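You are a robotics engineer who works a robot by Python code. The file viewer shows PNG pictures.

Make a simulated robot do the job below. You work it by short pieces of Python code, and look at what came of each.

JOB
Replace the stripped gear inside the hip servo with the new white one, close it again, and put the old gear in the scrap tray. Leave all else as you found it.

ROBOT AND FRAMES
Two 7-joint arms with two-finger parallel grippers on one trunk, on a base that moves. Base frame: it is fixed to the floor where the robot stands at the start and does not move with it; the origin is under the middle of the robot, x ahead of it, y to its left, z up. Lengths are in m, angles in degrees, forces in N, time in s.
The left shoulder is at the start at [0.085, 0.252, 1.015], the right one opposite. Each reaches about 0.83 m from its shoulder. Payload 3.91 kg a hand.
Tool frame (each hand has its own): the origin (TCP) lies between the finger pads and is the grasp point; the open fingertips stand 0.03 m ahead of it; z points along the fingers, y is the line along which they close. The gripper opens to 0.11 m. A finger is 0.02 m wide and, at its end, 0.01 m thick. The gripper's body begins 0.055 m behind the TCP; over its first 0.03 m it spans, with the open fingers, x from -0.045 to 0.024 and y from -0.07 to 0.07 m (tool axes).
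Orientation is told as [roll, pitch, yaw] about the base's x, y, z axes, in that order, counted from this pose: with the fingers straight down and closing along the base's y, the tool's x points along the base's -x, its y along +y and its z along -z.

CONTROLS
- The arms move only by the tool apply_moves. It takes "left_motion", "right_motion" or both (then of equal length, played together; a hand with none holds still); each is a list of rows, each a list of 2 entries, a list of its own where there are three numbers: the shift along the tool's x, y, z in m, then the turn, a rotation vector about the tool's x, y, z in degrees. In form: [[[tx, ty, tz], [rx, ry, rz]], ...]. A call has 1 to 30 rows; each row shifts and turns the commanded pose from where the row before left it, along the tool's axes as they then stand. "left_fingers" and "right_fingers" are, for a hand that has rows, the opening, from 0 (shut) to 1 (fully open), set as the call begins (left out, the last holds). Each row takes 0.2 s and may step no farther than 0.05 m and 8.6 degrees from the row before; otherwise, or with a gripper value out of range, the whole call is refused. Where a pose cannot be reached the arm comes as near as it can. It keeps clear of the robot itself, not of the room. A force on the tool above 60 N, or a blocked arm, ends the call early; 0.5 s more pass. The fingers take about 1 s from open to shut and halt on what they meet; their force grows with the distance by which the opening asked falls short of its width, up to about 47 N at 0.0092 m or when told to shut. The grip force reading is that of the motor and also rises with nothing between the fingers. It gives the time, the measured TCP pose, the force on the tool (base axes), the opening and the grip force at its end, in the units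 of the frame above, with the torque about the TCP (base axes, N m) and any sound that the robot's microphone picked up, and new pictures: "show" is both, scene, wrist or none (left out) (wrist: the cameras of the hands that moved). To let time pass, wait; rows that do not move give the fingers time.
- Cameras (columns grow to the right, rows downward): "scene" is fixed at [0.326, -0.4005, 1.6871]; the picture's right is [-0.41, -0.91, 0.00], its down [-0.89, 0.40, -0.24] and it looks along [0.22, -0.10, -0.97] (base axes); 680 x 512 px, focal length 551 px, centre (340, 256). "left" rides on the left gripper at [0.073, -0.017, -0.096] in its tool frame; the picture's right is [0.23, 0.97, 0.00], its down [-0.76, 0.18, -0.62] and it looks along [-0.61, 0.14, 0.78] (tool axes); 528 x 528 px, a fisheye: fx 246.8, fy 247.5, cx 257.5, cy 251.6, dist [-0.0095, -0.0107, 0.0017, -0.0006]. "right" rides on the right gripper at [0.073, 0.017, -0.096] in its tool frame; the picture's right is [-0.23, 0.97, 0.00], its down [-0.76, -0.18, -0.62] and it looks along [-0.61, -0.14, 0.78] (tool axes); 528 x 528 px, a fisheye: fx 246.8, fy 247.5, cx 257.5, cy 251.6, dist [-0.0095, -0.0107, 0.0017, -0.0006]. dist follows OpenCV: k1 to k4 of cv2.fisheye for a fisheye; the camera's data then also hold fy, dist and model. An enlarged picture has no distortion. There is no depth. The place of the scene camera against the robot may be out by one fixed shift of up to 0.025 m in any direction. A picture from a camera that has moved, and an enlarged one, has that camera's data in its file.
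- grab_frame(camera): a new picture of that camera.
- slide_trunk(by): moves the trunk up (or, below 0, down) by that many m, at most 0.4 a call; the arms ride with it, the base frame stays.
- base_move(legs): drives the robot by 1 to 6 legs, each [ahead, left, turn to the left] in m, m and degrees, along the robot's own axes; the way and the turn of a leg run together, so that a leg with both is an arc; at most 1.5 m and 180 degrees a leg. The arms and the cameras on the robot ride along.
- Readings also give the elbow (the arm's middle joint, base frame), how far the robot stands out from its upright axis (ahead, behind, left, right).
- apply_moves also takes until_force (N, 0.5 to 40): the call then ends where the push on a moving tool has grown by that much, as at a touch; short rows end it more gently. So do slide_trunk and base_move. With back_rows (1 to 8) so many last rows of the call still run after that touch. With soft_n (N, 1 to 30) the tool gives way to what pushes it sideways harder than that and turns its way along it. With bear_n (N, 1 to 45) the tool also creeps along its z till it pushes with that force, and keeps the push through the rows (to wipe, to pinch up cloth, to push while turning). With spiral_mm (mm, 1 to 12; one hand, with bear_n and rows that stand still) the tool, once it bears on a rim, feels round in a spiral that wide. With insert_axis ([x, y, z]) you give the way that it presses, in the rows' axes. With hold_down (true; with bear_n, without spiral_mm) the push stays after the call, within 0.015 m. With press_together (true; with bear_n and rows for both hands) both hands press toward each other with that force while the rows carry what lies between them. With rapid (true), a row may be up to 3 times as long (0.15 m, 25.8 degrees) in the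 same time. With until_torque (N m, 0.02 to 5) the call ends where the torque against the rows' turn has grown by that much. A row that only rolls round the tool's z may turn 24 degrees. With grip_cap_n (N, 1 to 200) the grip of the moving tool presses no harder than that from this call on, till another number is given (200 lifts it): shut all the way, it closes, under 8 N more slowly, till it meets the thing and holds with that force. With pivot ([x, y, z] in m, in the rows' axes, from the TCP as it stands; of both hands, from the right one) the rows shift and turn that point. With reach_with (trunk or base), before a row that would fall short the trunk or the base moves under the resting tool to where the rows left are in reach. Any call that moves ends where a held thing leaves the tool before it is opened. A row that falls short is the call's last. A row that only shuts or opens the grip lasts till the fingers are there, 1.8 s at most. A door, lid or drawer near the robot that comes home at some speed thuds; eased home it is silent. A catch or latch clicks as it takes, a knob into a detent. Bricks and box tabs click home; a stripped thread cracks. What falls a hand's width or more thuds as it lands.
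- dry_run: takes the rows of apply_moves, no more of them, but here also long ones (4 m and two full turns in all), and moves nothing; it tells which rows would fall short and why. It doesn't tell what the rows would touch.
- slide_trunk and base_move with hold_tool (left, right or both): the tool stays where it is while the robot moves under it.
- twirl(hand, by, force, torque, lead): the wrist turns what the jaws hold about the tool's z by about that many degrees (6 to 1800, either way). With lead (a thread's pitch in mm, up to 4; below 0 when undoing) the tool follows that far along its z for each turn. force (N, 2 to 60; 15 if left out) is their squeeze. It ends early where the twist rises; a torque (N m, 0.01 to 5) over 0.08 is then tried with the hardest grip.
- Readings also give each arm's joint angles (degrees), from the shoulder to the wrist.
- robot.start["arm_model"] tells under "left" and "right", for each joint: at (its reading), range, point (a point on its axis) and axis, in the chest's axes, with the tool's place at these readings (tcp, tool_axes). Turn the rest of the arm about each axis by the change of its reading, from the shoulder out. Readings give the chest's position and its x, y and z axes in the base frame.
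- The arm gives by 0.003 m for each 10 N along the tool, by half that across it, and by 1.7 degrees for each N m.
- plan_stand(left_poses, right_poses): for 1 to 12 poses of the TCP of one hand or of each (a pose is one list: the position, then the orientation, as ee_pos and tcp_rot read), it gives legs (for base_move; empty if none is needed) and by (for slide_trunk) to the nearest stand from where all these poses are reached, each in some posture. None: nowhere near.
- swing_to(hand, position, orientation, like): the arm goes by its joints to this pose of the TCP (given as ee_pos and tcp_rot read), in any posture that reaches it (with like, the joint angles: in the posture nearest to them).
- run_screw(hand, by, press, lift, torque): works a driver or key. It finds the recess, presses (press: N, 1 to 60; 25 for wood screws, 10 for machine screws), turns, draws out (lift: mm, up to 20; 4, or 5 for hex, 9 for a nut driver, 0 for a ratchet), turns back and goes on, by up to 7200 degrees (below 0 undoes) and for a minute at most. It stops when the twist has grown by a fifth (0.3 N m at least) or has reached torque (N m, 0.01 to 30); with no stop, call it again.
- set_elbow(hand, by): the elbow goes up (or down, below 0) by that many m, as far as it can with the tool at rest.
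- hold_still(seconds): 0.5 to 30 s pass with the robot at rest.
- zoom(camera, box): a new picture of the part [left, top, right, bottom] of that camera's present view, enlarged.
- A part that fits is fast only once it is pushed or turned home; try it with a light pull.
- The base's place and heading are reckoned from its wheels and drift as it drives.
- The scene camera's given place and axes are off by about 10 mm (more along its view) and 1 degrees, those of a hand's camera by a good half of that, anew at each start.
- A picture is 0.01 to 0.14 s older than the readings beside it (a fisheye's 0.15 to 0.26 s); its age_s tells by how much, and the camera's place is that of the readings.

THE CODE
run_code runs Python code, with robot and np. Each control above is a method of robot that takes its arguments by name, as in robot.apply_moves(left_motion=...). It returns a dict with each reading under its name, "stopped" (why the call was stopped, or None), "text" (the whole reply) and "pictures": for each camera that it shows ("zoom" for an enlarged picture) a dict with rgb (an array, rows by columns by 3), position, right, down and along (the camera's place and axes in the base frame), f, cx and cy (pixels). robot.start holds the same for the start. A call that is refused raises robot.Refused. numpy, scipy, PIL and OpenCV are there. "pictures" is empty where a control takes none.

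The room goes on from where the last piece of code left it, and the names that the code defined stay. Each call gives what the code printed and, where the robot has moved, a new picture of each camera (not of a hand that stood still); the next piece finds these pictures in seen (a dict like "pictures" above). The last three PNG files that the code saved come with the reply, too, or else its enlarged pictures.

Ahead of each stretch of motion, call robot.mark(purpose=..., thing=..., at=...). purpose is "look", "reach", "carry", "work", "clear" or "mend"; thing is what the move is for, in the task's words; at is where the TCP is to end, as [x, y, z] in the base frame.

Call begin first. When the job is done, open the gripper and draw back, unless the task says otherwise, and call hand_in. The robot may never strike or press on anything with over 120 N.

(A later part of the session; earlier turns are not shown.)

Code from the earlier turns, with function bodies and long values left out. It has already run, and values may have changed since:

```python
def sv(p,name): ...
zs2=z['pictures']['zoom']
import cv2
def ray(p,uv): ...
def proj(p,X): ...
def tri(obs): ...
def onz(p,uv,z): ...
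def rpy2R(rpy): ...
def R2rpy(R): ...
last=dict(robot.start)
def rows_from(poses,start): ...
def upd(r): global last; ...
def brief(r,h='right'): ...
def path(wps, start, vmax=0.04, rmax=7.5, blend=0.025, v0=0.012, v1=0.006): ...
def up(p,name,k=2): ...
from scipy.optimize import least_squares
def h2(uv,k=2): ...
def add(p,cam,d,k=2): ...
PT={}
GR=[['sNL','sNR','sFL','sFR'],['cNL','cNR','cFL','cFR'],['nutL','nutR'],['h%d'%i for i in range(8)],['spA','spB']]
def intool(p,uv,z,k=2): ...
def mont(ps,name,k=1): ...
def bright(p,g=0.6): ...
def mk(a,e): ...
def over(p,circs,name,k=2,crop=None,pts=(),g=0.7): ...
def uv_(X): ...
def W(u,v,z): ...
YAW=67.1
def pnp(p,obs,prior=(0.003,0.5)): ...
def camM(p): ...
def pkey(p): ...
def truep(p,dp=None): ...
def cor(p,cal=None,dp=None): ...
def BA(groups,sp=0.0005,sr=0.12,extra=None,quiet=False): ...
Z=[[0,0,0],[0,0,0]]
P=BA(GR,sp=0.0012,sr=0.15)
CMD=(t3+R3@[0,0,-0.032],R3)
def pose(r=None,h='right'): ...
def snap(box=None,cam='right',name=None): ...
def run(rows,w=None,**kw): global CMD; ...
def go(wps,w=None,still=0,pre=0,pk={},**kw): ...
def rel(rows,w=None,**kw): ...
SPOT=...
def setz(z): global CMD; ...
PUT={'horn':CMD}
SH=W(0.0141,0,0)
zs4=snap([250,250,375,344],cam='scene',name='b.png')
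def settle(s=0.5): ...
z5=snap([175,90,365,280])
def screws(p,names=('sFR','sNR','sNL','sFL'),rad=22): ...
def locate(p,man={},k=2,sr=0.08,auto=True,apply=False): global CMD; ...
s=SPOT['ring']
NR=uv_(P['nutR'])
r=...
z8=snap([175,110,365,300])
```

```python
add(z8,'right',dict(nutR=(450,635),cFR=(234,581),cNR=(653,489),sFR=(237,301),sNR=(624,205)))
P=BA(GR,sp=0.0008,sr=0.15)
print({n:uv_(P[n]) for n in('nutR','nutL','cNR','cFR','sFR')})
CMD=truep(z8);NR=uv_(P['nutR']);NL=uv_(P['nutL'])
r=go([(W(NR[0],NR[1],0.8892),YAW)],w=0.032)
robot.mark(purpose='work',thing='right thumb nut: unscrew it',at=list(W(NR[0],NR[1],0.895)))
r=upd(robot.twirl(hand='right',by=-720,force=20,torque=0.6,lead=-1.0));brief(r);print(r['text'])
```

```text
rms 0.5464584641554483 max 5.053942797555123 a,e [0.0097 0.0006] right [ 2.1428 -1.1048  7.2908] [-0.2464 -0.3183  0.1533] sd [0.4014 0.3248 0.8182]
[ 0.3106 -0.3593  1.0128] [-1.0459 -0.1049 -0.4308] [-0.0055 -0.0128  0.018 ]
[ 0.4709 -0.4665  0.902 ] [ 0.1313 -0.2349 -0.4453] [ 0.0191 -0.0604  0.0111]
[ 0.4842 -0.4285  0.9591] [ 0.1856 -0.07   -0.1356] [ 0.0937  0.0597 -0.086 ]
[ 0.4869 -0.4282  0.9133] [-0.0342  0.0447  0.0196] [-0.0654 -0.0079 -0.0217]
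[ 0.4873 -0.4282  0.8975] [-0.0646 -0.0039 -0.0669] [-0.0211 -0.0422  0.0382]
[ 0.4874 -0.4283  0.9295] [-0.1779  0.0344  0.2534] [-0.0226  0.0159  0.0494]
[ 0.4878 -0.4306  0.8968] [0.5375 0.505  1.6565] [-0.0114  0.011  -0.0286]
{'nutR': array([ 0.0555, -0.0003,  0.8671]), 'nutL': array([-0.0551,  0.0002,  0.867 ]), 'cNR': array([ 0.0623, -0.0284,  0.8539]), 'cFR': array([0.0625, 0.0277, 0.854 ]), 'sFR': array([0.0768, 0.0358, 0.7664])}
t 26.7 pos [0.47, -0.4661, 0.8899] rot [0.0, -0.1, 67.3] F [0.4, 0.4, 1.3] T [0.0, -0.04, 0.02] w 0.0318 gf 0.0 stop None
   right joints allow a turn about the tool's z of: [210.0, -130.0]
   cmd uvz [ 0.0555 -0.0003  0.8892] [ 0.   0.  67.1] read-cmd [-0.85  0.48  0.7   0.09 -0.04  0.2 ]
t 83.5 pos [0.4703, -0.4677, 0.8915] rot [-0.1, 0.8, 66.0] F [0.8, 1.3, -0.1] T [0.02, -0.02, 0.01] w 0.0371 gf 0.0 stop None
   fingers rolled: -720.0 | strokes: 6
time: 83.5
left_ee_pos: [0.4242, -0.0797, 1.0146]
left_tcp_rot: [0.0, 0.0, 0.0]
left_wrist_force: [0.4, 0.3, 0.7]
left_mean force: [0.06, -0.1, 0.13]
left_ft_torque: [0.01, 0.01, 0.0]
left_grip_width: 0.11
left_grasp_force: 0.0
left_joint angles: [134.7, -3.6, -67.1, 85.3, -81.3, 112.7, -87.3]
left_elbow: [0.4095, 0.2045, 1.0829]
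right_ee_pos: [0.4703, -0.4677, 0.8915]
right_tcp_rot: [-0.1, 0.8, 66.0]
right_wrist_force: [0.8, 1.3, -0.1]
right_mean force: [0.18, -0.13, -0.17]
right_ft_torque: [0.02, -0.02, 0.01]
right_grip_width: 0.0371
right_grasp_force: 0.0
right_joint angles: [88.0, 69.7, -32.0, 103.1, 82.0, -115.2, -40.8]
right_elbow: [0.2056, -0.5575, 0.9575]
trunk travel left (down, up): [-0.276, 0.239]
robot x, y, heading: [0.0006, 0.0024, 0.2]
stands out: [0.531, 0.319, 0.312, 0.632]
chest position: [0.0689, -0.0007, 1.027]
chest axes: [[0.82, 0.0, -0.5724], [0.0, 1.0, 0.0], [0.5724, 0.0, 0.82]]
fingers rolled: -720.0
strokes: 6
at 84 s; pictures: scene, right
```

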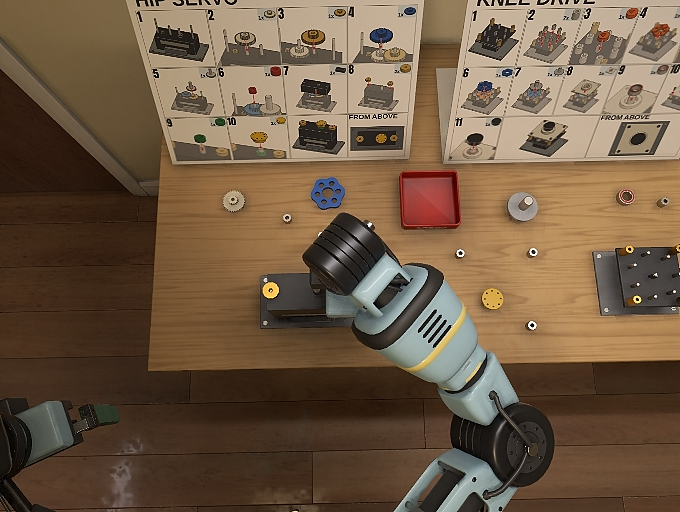

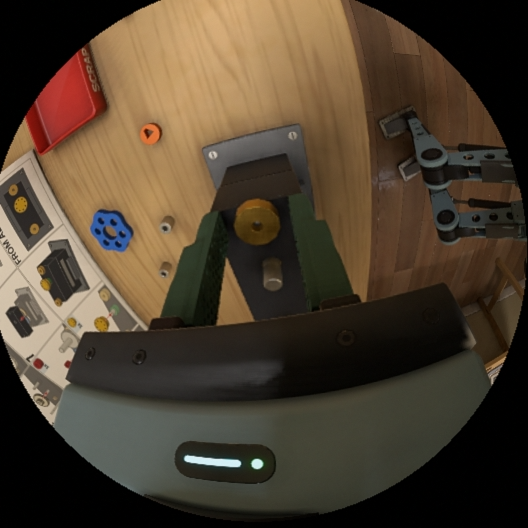

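```python
CMD=pose(last);settle()
z9=snap([175,110,365,300]);up(z9,'a.png')
z9b=snap([215,175,300,260]);up(z9b,'b.png')
```

```text
F [0.9, -0.3, -0.7] T [0.0, 0.02, 0.0] [0.4703, -0.4677, 0.8915] w 0.0371
at 84 s; pictures: scene, a.png, b.png
```

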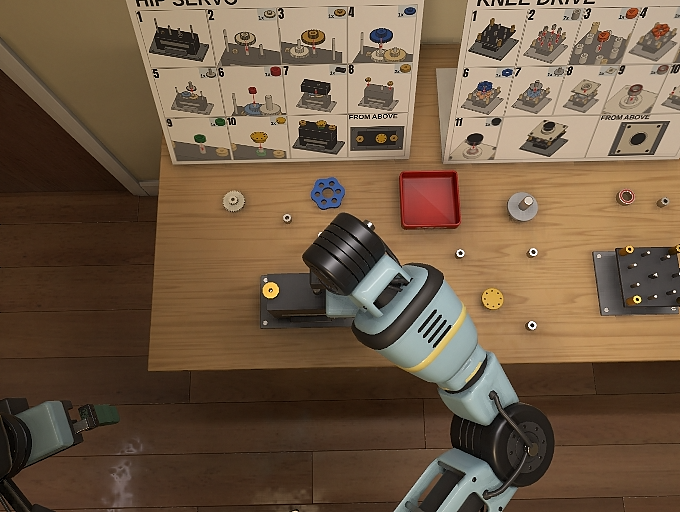

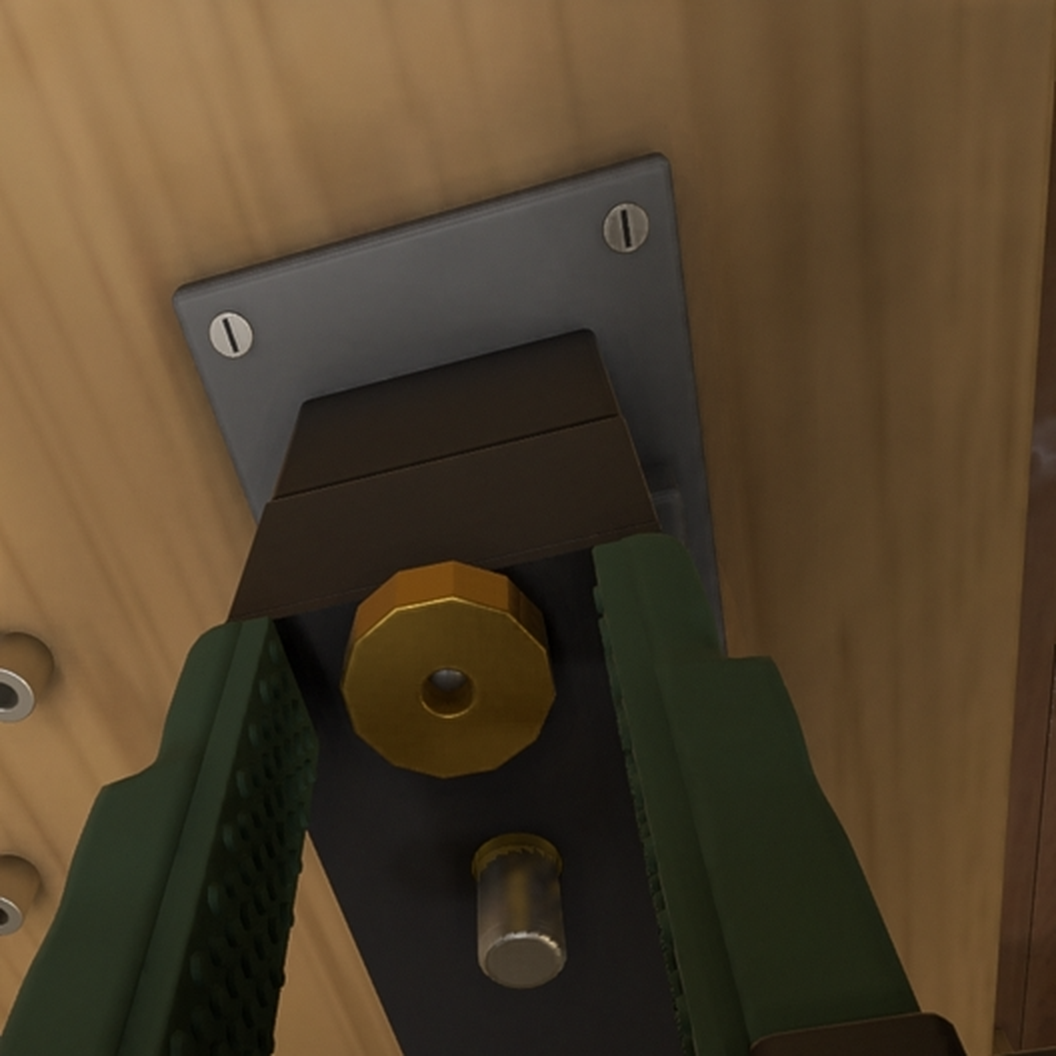

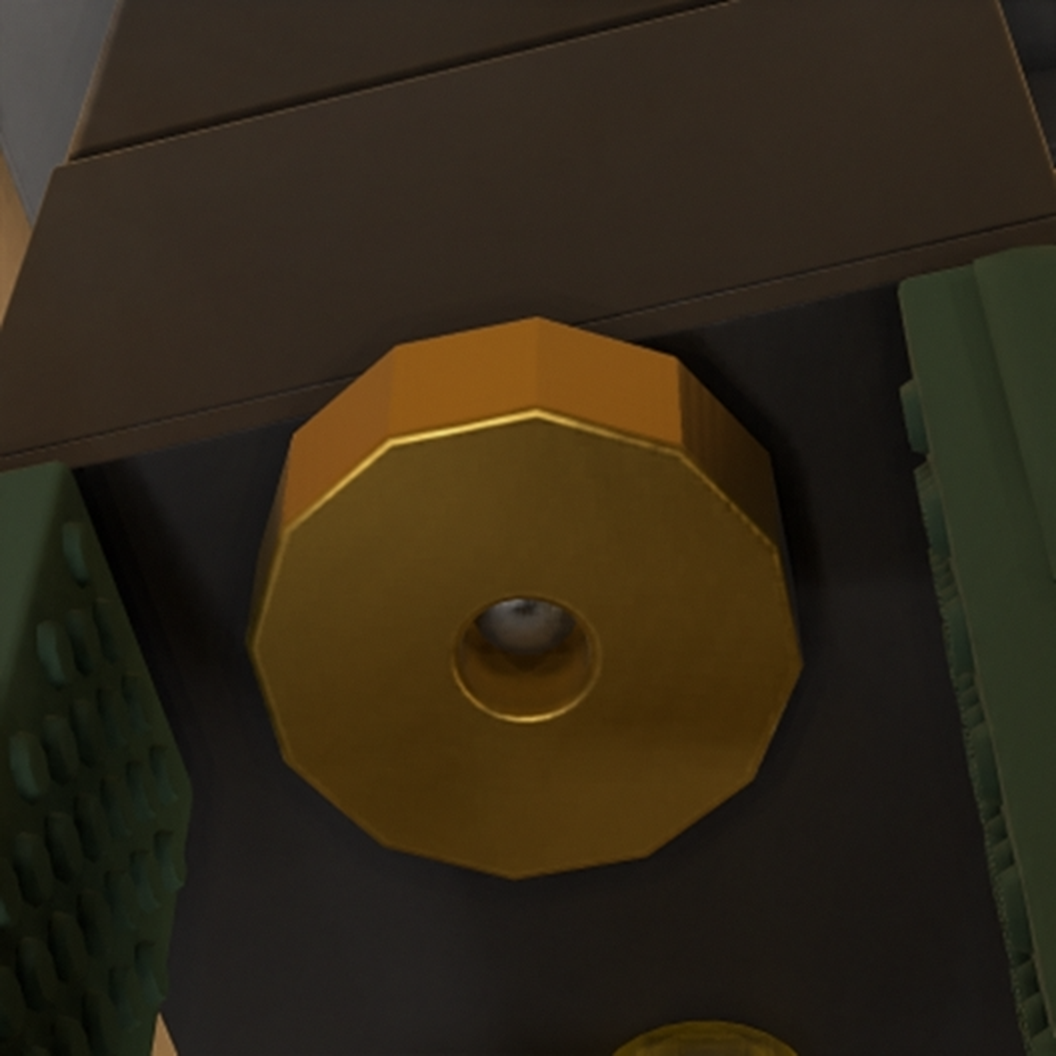

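```python
def screws(p,names=('sFR','sNR','sNL','sFL')):
    q=cor(p);g=cv2.GaussianBlur(p['rgb'].astype(np.float32).mean(2),(0,0),0.6);out={}
    gy,gx=np.gradient(g)
    from scipy.ndimage import map_coordinates as mc
    for n in names:
        a=np.linspace(0,2*np.pi,48,endpoint=False);best=[]
        c=proj(q,PT[n])
        if not(15<c[0]<g.shape[1]-15 and 15<c[1]<g.shape[0]-15): continue
        E=np.array([proj(q,PT[n]+0.00355*np.array([np.cos(t),np.sin(t),0])) for t in a])-c
        def score(d):
            i=c+d+E*0.85-.5;o=c+d+E*1.15-.5
            return np.mean(np.clip(mc(g,i.T[::-1],order=1)-mc(g,o.T[::-1],order=1),-30,30))
        S=[(score(np.array([dx,dy])),dx,dy) for dx in range(-14,15) for dy in range(-14,15)];s0,dx,dy=max(S)
        if s0<8: continue
        d=np.array([dx,dy],float)
        for it in range(2):
            ks=np.linspace(0.75,1.25,21);rs=[]
            for e in E:
                pr=mc(g,((c+d-.5)[None]+ks[:,None]*e[None]).T[::-1],order=1);gr=np.maximum(-np.gradient(pr),0)**2
                rs.append((gr@ks)/(gr.sum()+1e-9))
            pts=E*np.array(rs)[:,None];ok=np.abs(np.array(rs)-np.median(rs))<0.15
            A=np.zeros((0,3));b=[]
            nrm=np.roll(E,-1,0)-np.roll(E,1,0);nrm=np.c_[nrm[:,1],-nrm[:,0]];nrm/=np.linalg.norm(nrm,axis=1)[:,None]
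            A=np.c_[nrm,(nrm*E).sum(1)][ok];sol=np.linalg.lstsq(A,(nrm*pts).sum(1)[ok],rcond=None)[0];d=d+sol[:2]
        out[n]=c+d
    return out
print(screws(z9),h2((231,334)),h2((626,228)),screws(z8),h2((237,301)),h2((624,205)))
PT['shaft']=tri([(cor(z8),h2((513,906))),(cor(z5),h2((446,734))),(cor(zs4),h2((362,210),1))])[0];print('shaft',uv_(PT['shaft']))
tc=locate(z9,dict(spA=(6,693),shaft=(524,961)),sr=0.3,apply=True);z9b['tcp']=tc
def fitcirc(p,uvs,k=2,z=None,r=None,c=None):
    q=cor(p);ry=[ray(q,h2(uv,k)) for uv in uvs]
    def un(x): return (c if c is not None else x[:2]),(z if z is not None else x[2]),(r if r is not None else x[3])
    def res(x):
        cc,zz,rr=un(x);pts=np.array([uv_(o+d*(zz-o[2])/d[2])[:2] for o,d in ry]);return np.r_[(np.linalg.norm(pts-cc,axis=1)-rr)*1e4,(x-x0)*1e-2]
    z0=z if z is not None else q['position'][2]-0.11
    pts=np.array([uv_(o+d*(z0-o[2])/d[2])[:2] for o,d in ry]);x0=np.r_[pts.mean(0),z0,np.linalg.norm(pts-pts.mean(0),axis=1).mean()]
    s=least_squares(res,x0,x_scale=0.001);return un(s.x)+(round(float(np.sqrt(np.mean(s.fun[:-4]**2))/10),3),)
vs=[(535,410),(683,450),(779,549),(802,664),(756,777),(648,856),(514,880),(381,843),(284,759),(249,640),(286,530),(390,440)]
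print(fitcirc(z9b,vs,c=NR[:2]));print(fitcirc(z9b,vs,r=0.01265))
print(fitcirc(z9b,[(293,435),(394,346),(537,317),(677,356),(768,451)],c=NR[:2],r=0.01265))
print(R2rpy(CMD[1]),uv_(CMD[0]))
```

```text
{'sFR': array([115.5138, 167.6086]), 'sNR': array([313.0543, 114.065 ])} (115.75, 167.25) (313.25, 114.25) {'sFR': array([118.6979, 151.0339]), 'sNR': array([311.9076, 102.8973])} (118.75, 150.75) (312.25, 102.75)
shaft [ 0.0139 -0.0001  0.8736]
locate ['spA', 'shaft', 'sFR', 'sNR'] d uvz mm [ 0.13 -0.1   0.92] deg [ 0.32 -0.09 -0.13] rms px 0.3
(array([ 0.0555, -0.0003]), np.float64(0.8688830309798867), np.float64(0.012606424893966182), 0.092)
(array([ 0.0553, -0.0001]), np.float64(0.868487860620399), 0.01265, 0.037)
(array([ 0.0555, -0.0003]), np.float64(0.8599935371383356), 0.01265, 0.118)
[-0.0561  0.4707 65.8665] [ 0.0569 -0.0005  0.8924]
at 84 s; pictures: none, as the robot has not moved
```

```python
print(robot.dry_run(right_motion=[Z])['text'])
print(robot.dry_run(right_motion=[[[0,0,0],[0,0,60]],[[0,0,0],[0,0,-60]],[[0,0,0],[0,0,-60]],[[0,0,0],[0,0,-60]]])['text'])
sc=cor(zs2);NG=onz(sc,(140,190),0.772);print('new gear',NG,uv_(NG))
for yaw in (67,20,-23):
    ps=[(W(0,0,0.93),rpy2R([0,0,67])),(np.r_[NG[:2],0.86],rpy2R([0,0,yaw])),(np.r_[NG[:2],0.792],rpy2R([0,0,yaw]))]
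    print(yaw,robot.dry_run(right_motion=rows_from(ps,CMD))['text'])
print(robot.plan_stand(right_poses=[list(NG[:2])+[0.792,0,0,67],list(W(0.3,0,0.79))+[0,0,67],list(W(0.15,-0.068,0.79))+[0,0,67],list(W(0.055,0,0.93))+[0,0,67]]))
```

```text
every row is in reach
every row is in reach
new gear [ 0.71   -0.3622  0.772 ] [-0.1336  0.1793  0.772 ]
67 every row is in reach
20 every row is in reach
-23 every row is in reach
{'stopped': None, 'text': 'legs: [[0.15, 0.0, 0.0]]\nby: 0.0', 'legs': [[0.15, 0.0, 0.0]], 'by': 0.0, 'pictures': {}}
at 84 s; pictures: scene
```

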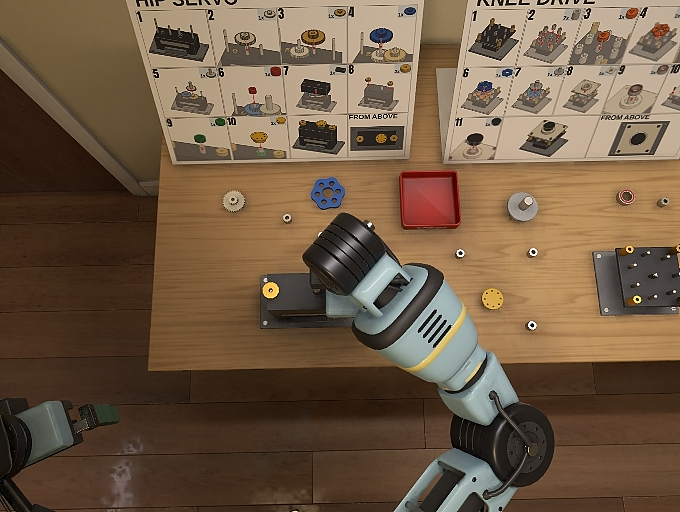

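```python
r=upd(robot.set_elbow(hand='right',by=0.09));brief(r);print(r['right_joint angles'],r['right_elbow']);settle()
z10=snap([175,110,365,300]);tc=locate(z10,sr=0.3)
over(z10,[(P['nutR'],0.01265,0.8687)],'a.png',pts=[PT[n] for n in PT if n[0]!='h'])
```

```text
t 86.1 pos [0.4702, -0.4677, 0.8915] rot [0.0, 0.7, 65.9] F [1.1, 0.0, -0.1] T [0.0, 0.04, 0.0] w 0.0371 gf 0.1 stop None
[125.5, 77.2, -80.0, 103.0, 92.1, -101.0, -40.1] [0.1853, -0.5699, 1.0227]
F [-0.7, 0.0, -0.5] T [-0.03, -0.02, 0.02] [0.4703, -0.4677, 0.8915] w 0.0371
locate ['sFR', 'sNR'] d uvz mm [-0.08 -0.04 -0.8 ] deg [ 0.   -0.01  0.04] rms px 0.03
at 87 s; pictures: scene, a.png
```

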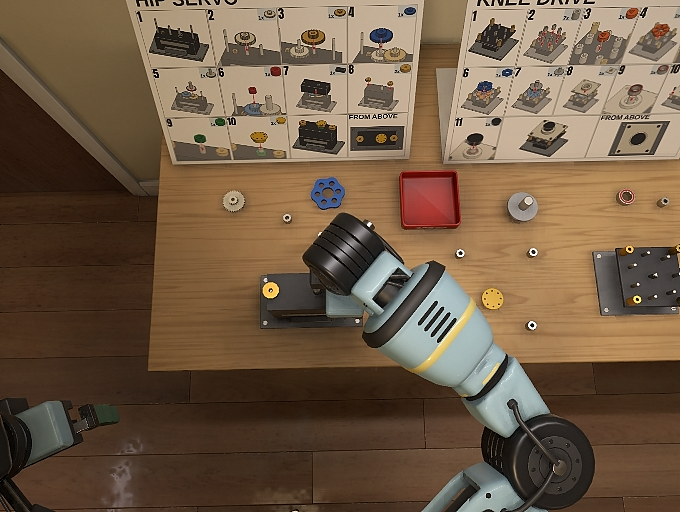

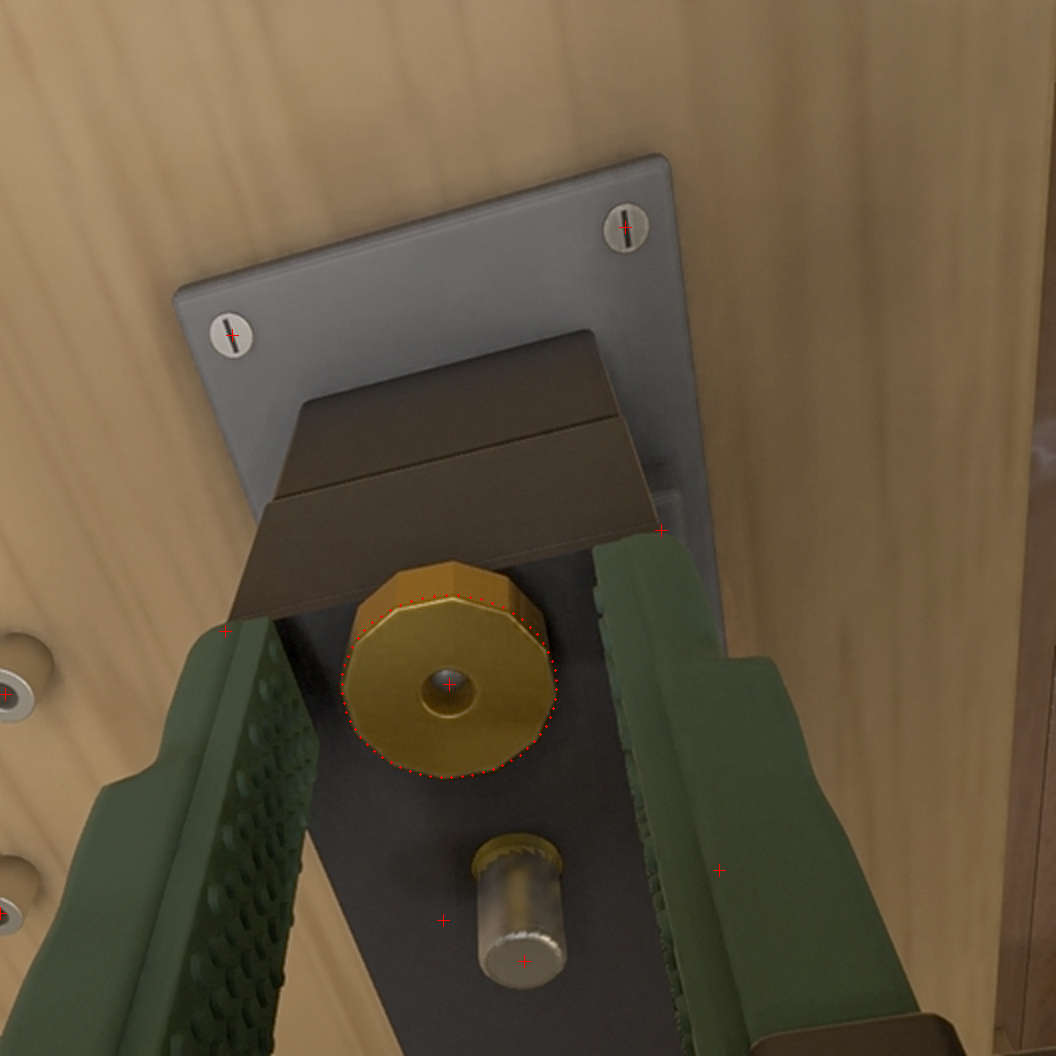

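```python
robot.mark(purpose='work',thing='right thumb nut: unscrew it',at=list(W(NR[0],NR[1],0.896)))
r=go([(W(NR[0],NR[1],0.8915),YAW)],w=0.032)
r=upd(robot.twirl(hand='right',by=-1800,force=20,torque=0.6,lead=-0.8));brief(r);print(r['right_joint angles'],r['right_elbow'])
CMD=pose(last);settle()
z9=snap([175,110,365,300]);up(z9,'a.png')
z9b=snap([215,175,300,260]);up(z9b,'b.png')
```

```text
t 87.6 pos [0.472, -0.4654, 0.8908] rot [0.0, 0.1, 67.5] F [0.2, -0.5, -0.7] T [0.03, 0.0, 0.04] w 0.0362 gf 0.1 stop None
   right joints allow a turn about the tool's z of: [210.0, -130.0]
   cmd uvz [ 0.0555 -0.0003  0.8915] [ 0.   0.  67.1] read-cmd [ 1.15  1.18 -0.7  -0.09  0.04  0.4 ]
t 144.8 pos [0.4716, -0.4668, 0.8966] rot [0.0, 0.2, 176.5] F [0.8, -0.1, -0.6] T [0.01, 0.02, -0.01] w 0.0231 gf 16.9 stop it has come off its thread and is still held
   fingers rolled: -830.0 | strokes: 6 | stopped: it has come off its thread and is still held
[94.9, 72.7, -41.2, 102.7, 85.7, -111.1, -150.9] [0.1983, -0.5652, 0.9778]
F [-0.2, 0.0, -0.7] T [-0.01, 0.02, -0.01] [0.4715, -0.4668, 0.8965] w 0.0231
at 145 s; pictures: scene, right, a.png, b.png
```

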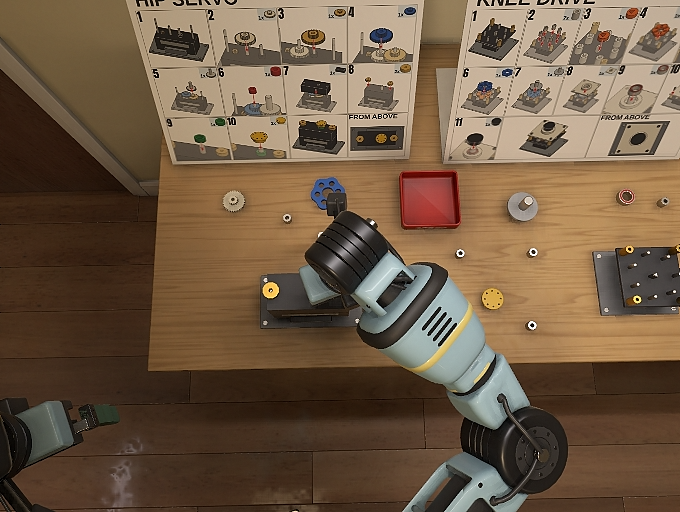

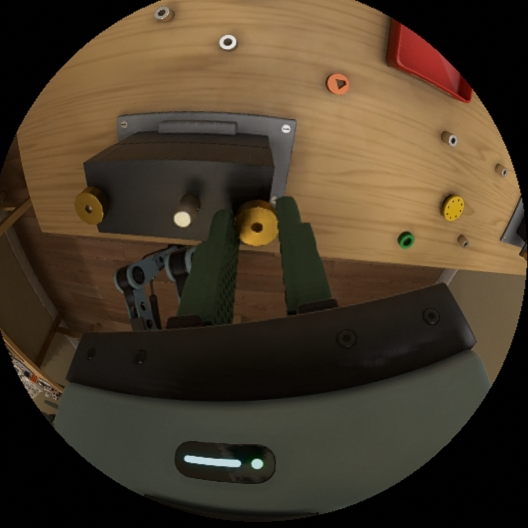

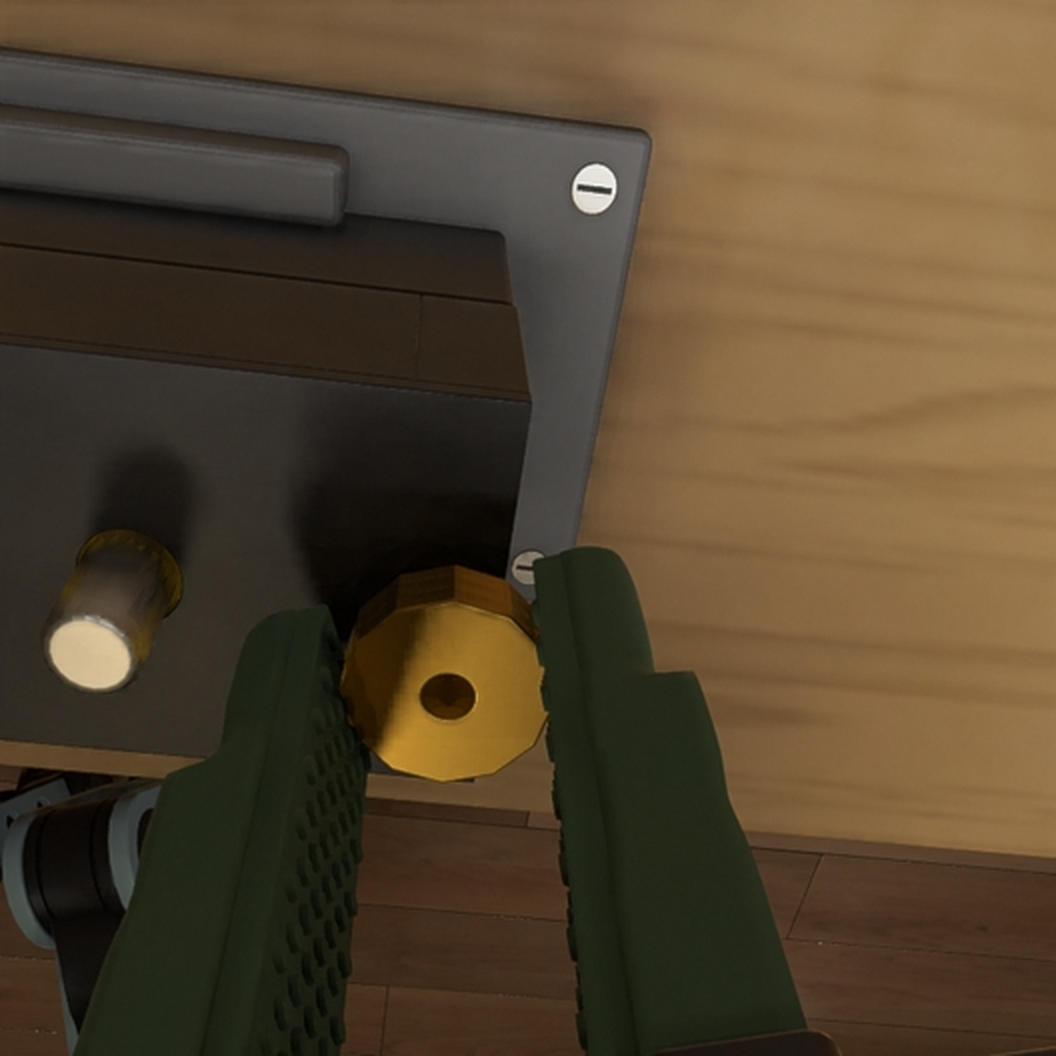

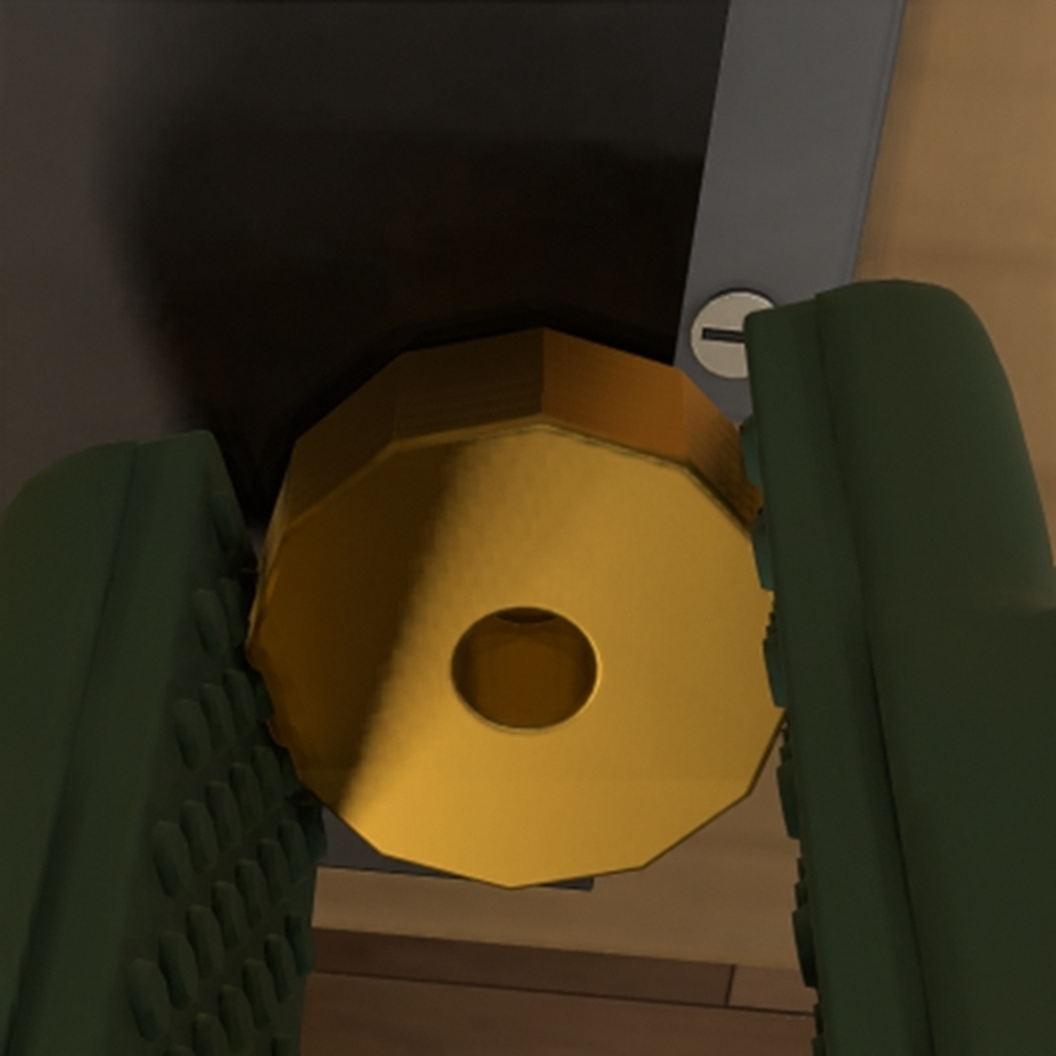

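```python
z11=snap([70,25,310,265]);up(z11,'a.png')
def toolfit(p,uvs,k=2,z=None,r=None,c=None):
    q=cor(p);t,R=truep(p);ry=[(R.T@(o-t),R.T@d) for o,d in [ray(q,h2(uv,k)) for uv in uvs]]
    def un(x): return (np.array(c) if c is not None else x[:2]),(z if z is not None else x[2]),(r if r is not None else x[3])
    x0=np.array([0,0,0.022,0.012])
    def res(x):
        cc,zz,rr=un(x);pts=np.array([(o+d*(zz-o[2])/d[2])[:2] for o,d in ry]);return np.r_[(np.linalg.norm(pts-cc,axis=1)-rr)*1e4,(x-x0)*1e-2]
    s=least_squares(res,x0,x_scale=0.001);cc,zz,rr=un(s.x);return np.round(np.r_[cc,zz,rr]*1000,2),round(float(np.sqrt(np.mean(s.fun[:-4]**2))/10),3)
print(toolfit(z9b,[(541,420),(690,462),(750,793),(643,868),(510,888),(375,851),(286,535),(391,443)],r=0.01265))
print(toolfit(z9b,[(297,440),(399,353),(543,327),(681,368)],r=0.01265,c=(0,0)))
```

```text
(array([-1.41, -0.22, 22.6 , 12.65]), 0.075)
(array([ 0.  ,  0.  , 28.15, 12.65]), 0.129)
at 145 s; pictures: a.png
```

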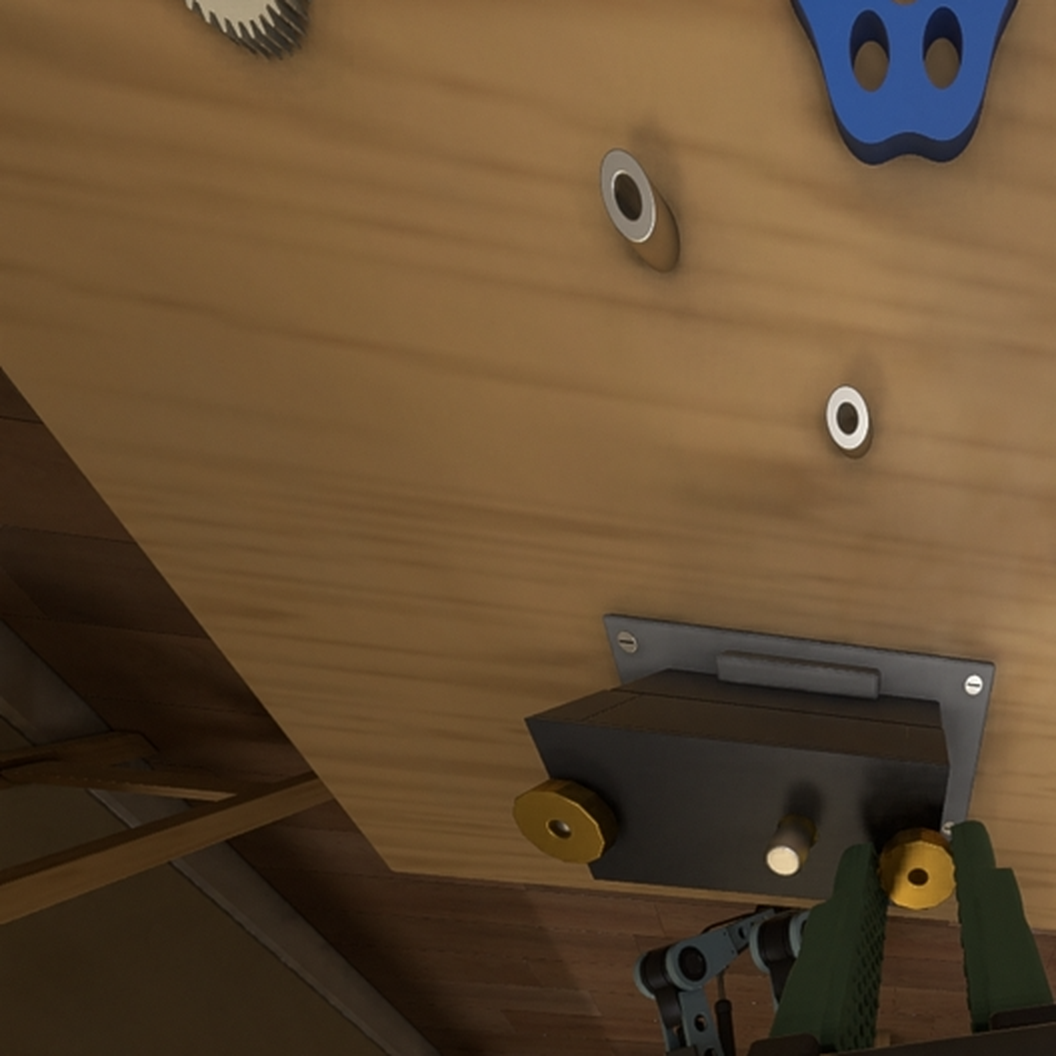

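```python
z11b=snap([70,100,200,230]);z11c=snap([205,20,265,80])
add(z9,'right',dict(sFR=(594,188),shaft=(90,655)))
add(z9b,'right',dict(sNR=(736,335)))
add(z11,'right',dict(sFR=(973,685),sFL=(627,642),spA=(847,418),spB=(628,196),nutL=(559,828)))
add(z8,'right',dict(shaft=(513,906)));add(z5,'right',dict(shaft=(446,734)));add(zs4,'scene',dict(shaft=(362,210)),1)
P=BA(GR,sp=0.0008,sr=0.15)
for n in ('nutR','nutL','shaft','cNR','cFR','sFR','sNR','sFL','sNL'): print(n,uv_(P[n]))
t,R=truep(z9);print('tcp',uv_(t),R2rpy(R),'stud in tool',R.T@(np.r_[P['nutR'][:2],0.874]-t))
print(toolfit(z9b,[(541,420),(690,462),(750,793),(643,868),(510,888),(375,851),(286,535),(391,443)],r=0.01265))
```

```text
rms 0.5498472842501958 max 5.0296496877192 a,e [0.0097 0.0007] right [ 2.1178 -1.1066  7.1165] [-0.256  -0.3091  0.1611] sd [0.3237 0.2613 0.7309]
[ 0.3106 -0.3593  1.0128] [-1.0299 -0.1577 -0.4695] [0.0009 0.0076 0.004 ]
[ 0.4709 -0.4665  0.902 ] [ 0.0036 -0.1908 -0.593 ] [ 0.0099 -0.0947  0.0652]
[ 0.4716 -0.4668  0.8966] [ 0.2312 -0.0247  0.6651] [-0.023   0.0126  0.0336]
[ 0.4842 -0.4285  0.9591] [ 0.1476 -0.0574 -0.243 ] [ 0.0875  0.0523 -0.1054]
[ 0.4869 -0.4282  0.9133] [-0.0157  0.0258 -0.0696] [-0.0522  0.0063 -0.0472]
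[ 0.4873 -0.4282  0.8975] [-0.0971  0.0149 -0.1759] [-0.0196 -0.0412  0.0245]
[ 0.4874 -0.4283  0.9295] [-0.2135  0.046   0.1462] [-0.0236  0.0108  0.0355]
[ 0.4878 -0.4306  0.8968] [0.5053 0.5263 1.5415] [-0.0123  0.0093 -0.0437]
nutR [ 0.0556 -0.0004  0.8672]
nutL [-0.055   0.0001  0.8671]
shaft [ 0.014  -0.0002  0.8737]
cNR [ 0.0624 -0.0285  0.854 ]
cFR [0.0626 0.0276 0.854 ]
sFR [0.0768 0.0357 0.7663]
sNR [ 0.0764 -0.0367  0.7664]
sFL [-0.0762  0.0361  0.7664]
sNL [-0.0764 -0.0362  0.7664]
tcp [0.0554 0.0007 0.8973] [  0.0238   0.1888 176.5337] stud in tool [-0.0012 -0.0001  0.0233]
(array([-1.31, -0.2 , 22.44, 12.65]), 0.076)
at 145 s; pictures: 094_zoom.png, 095_zoom.png
```

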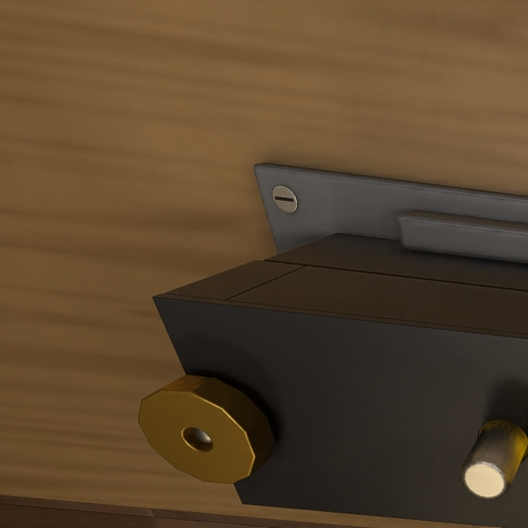

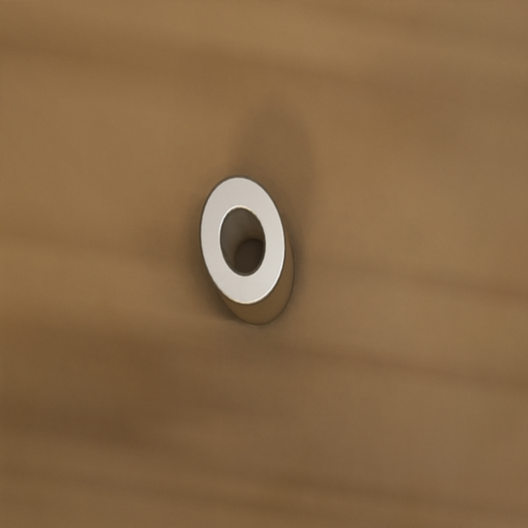

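```python
CMD=truep(z9);NR=uv_(P['nutR']);NL=uv_(P['nutL']);SHF=uv_(P['shaft'])
s=SPOT['nutR']
robot.mark(purpose='carry',thing='right thumb nut to the table',at=list(W(*s,0.792)))
t=CMD[0]
r=go([(t+[0,0,0.028],176.5),(W(0.16,-0.05,0.91),100),(W(*s,0.86),YAW),(W(*s,0.799),YAW)],pk=dict(blend=0.014,vmax=0.045,rmax=8.4,v0=0.003,v1=0.004))
z0=r['right_ee_pos'][2];zc0=CMD[0][2]
r=rel([(0,0,0.002)]*6,until_force=2.0)
setz(zc0+r['right_ee_pos'][2]-z0);print(CMD[0],r['right_joint angles']);settle()
zn=snap([205,170,310,275],name='a.png');zs5=snap([250,250,375,344],cam='scene',name='b.png')
```

```text
t 149.5 pos [0.3519, -0.5722, 0.7989] rot [-0.2, -0.2, 67.4] F [0.1, -0.3, 0.0] T [0.02, 0.0, 0.03] w 0.0231 gf 16.8 stop None
   right joints allow a turn about the tool's z of: [230.0, -110.0]
   cmd uvz [ 0.2   -0.068  0.799] [ 0.   0.  67.1] read-cmd [-0.4   1.12 -0.1   0.11 -0.26  0.3 ]
t 150.9 pos [0.3509, -0.5739, 0.7942] rot [-0.1, -0.2, 67.4] F [-0.4, 0.0, 0.3] T [-0.02, -0.01, 0.01] w 0.0231 gf 16.9 stop stopped in row 5 (right hand): the force on the tool changed by as much as was asked; the commanded pose now lies on the row's line, as far along as the tool got
   right joints allow a turn about the tool's z of: [230.0, -110.0] | stopped in row 5 (right hand): the force on the tool changed by as much as was asked; the commanded pose now lies on the row's line, as far along as the tool got
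   cmd uvz [ 0.2   -0.068  0.787] [ 0.   0.  67.1] read-cmd [-1.4  -0.58  7.2   0.15 -0.17  0.3 ]
[ 0.3523 -0.5733  0.7943] [83.0, 104.1, -62.4, 109.6, 94.6, -74.1, -60.1]
F [-0.5, -0.4, 0.0] T [-0.02, 0.02, -0.01] [0.3509, -0.5739, 0.7942] w 0.0231
at 151 s; pictures: scene, right, a.png, b.png
```

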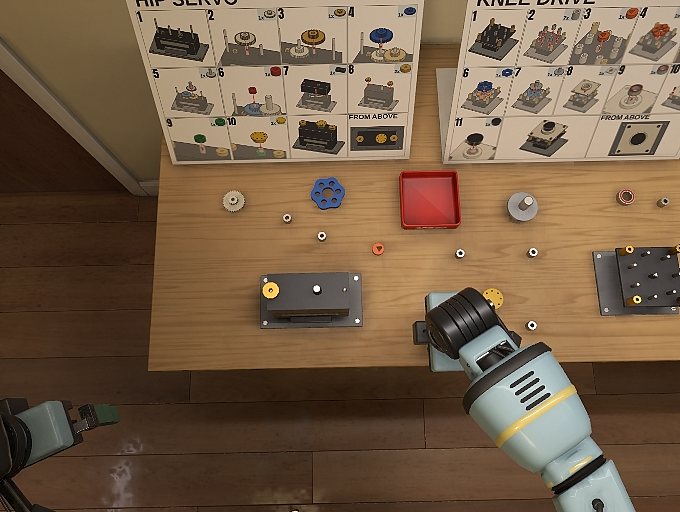

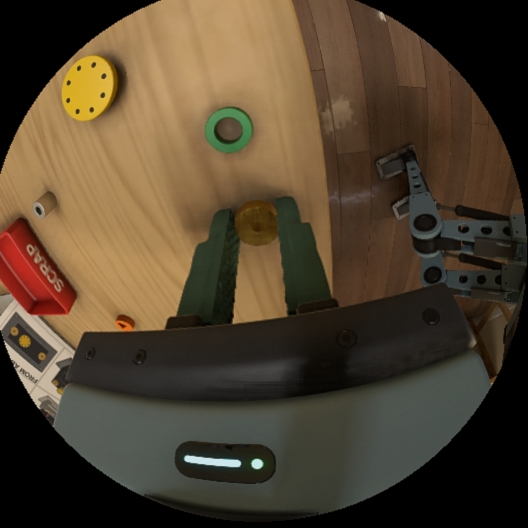

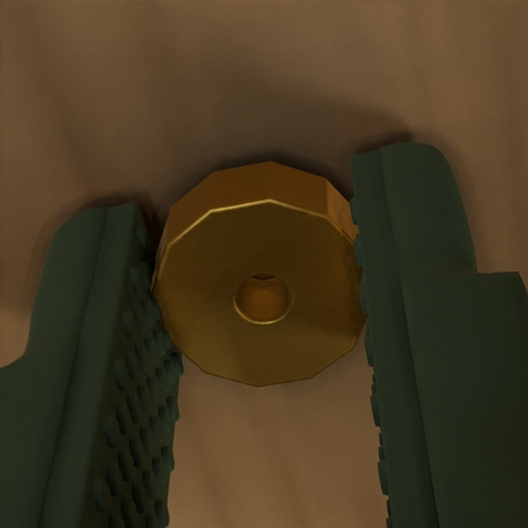

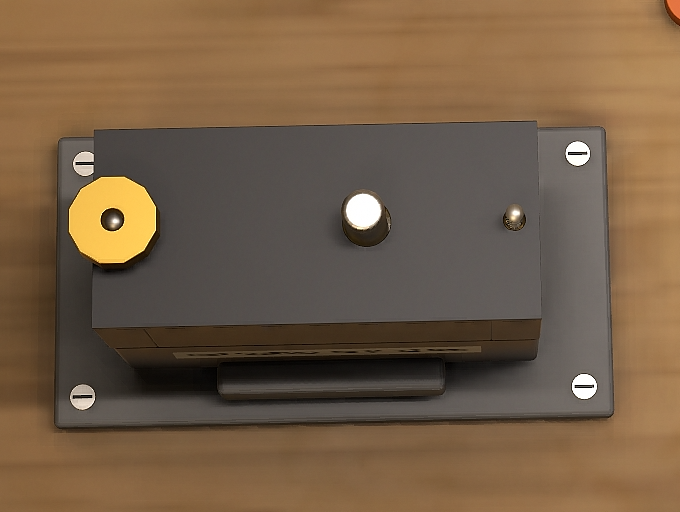

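```python
setz(0.7937);PUT['nutR']=CMD
robot.mark(purpose='clear',thing='right thumb nut',at=list(W(*SPOT['nutR'],0.83)))
r=rel([Z],w=0.035)
robot.mark(purpose='reach',thing='left thumb nut',at=list(W(NL[0],NL[1],0.8892)))
r=go([(W(*SPOT['nutR'],0.87),YAW),(W(0.11,-0.03,0.925),YAW),(W(NL[0],NL[1],0.925),YAW),(W(NL[0],NL[1],0.903),YAW)],pk=dict(blend=0.035,vmax=0.045,v1=0.005),still=3)
z12=snap([175,40,385,250]);tc=locate(z12)
over(z12,[(P['nutL'],0.01265,0.8671),(P['shaft'],0.0058,0.8736)],'a.png',pts=[PT[n] for n in PT if n[0]!='h'])
```

```text
t 152.0 pos [0.3508, -0.5739, 0.7942] rot [-0.1, -0.2, 67.4] F [-0.9, 0.5, 0.4] T [-0.01, 0.01, -0.02] w 0.0355 gf 0.1 stop None
   right joints allow a turn about the tool's z of: [230.0, -110.0]
   cmd uvz [ 0.2    -0.068   0.7937] [ 0.   0.  67.1] read-cmd [-1.5  -0.58  0.5   0.15 -0.17  0.3 ]
t 155.1 pos [0.5127, -0.3647, 0.9035] rot [-0.1, -0.2, 67.4] F [-0.1, -0.1, 0.1] T [0.01, 0.0, -0.01] w 0.0355 gf 0.1 stop None
   right joints allow a turn about the tool's z of: [200.0, -140.0]
   cmd uvz [-0.055   0.0001  0.903 ] [ 0.   0.  67.1] read-cmd [-1.57  0.22  0.5   0.15 -0.17  0.3 ]
Traceback (most recent call last):
  File "code38", line 6, in <module>
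    z12=snap([175,40,385,250]);tc=locate(z12)
                                  ~~~~~~^^^^^
  File "code24", line 23, in locate
    s=least_squares(res,np.zeros(6),x_scale=0.001);x=s.x
  File "code24", line 22, in res
    q=cor(mkp(x),dp={});return np.r_[np.concatenate([(proj(q,PT[n])-uv)/0.5 for n,uv in ob.items()]),x[:3]/0.003,x[3:]/np.radians(sr)]
                                     ~~~~~~~~~~~~~~^^^^^^^^^^^^^^^^^^^^^^^^^^^^^^^^^^^^^^^^^^^^^^^^^
ValueError: need at least one array to concatenate
at 155 s; pictures: scene, right, 104_zoom.png
```

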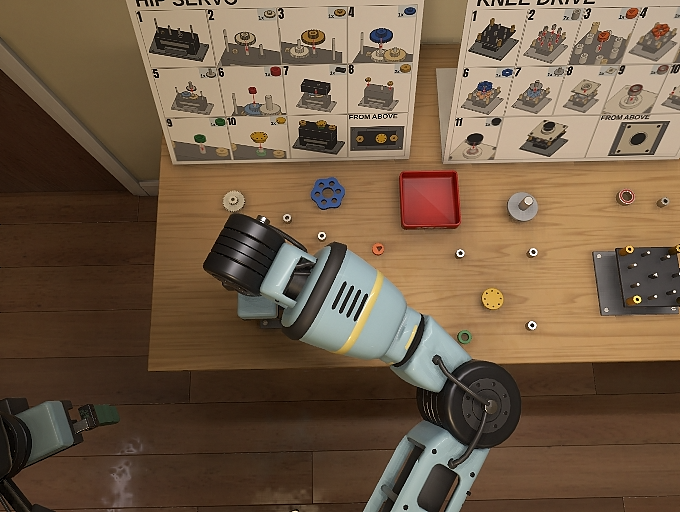

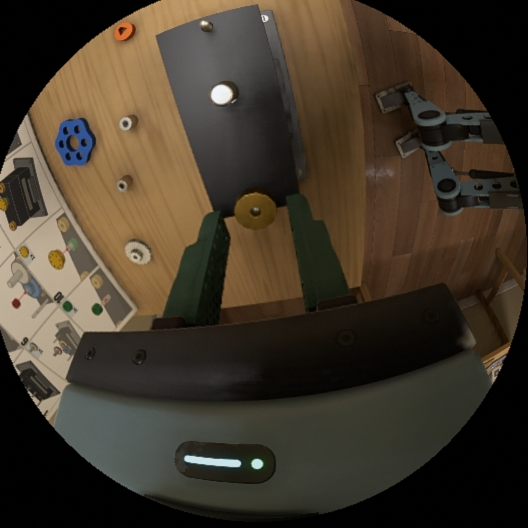

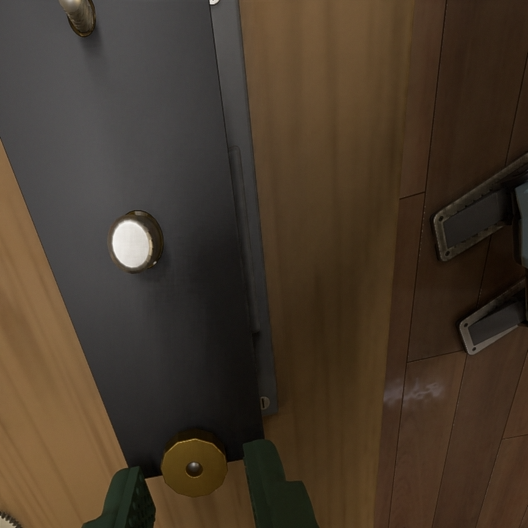

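```python
z12=snap([105,75,315,285])
over(z12,[(P['nutL'],0.01265,0.8671),(P['shaft'],0.0048,0.8737),(P['spA'],0.003,P['spA'][2]),(P['spB'],0.003,P['spA'][2])],'a.png',pts=[PT[n] for n in PT if n[0]!='h'])
zg=snap([115,230,160,275]);up(zg,'b.png')
```

```text
at 155 s; pictures: a.png, b.png
```

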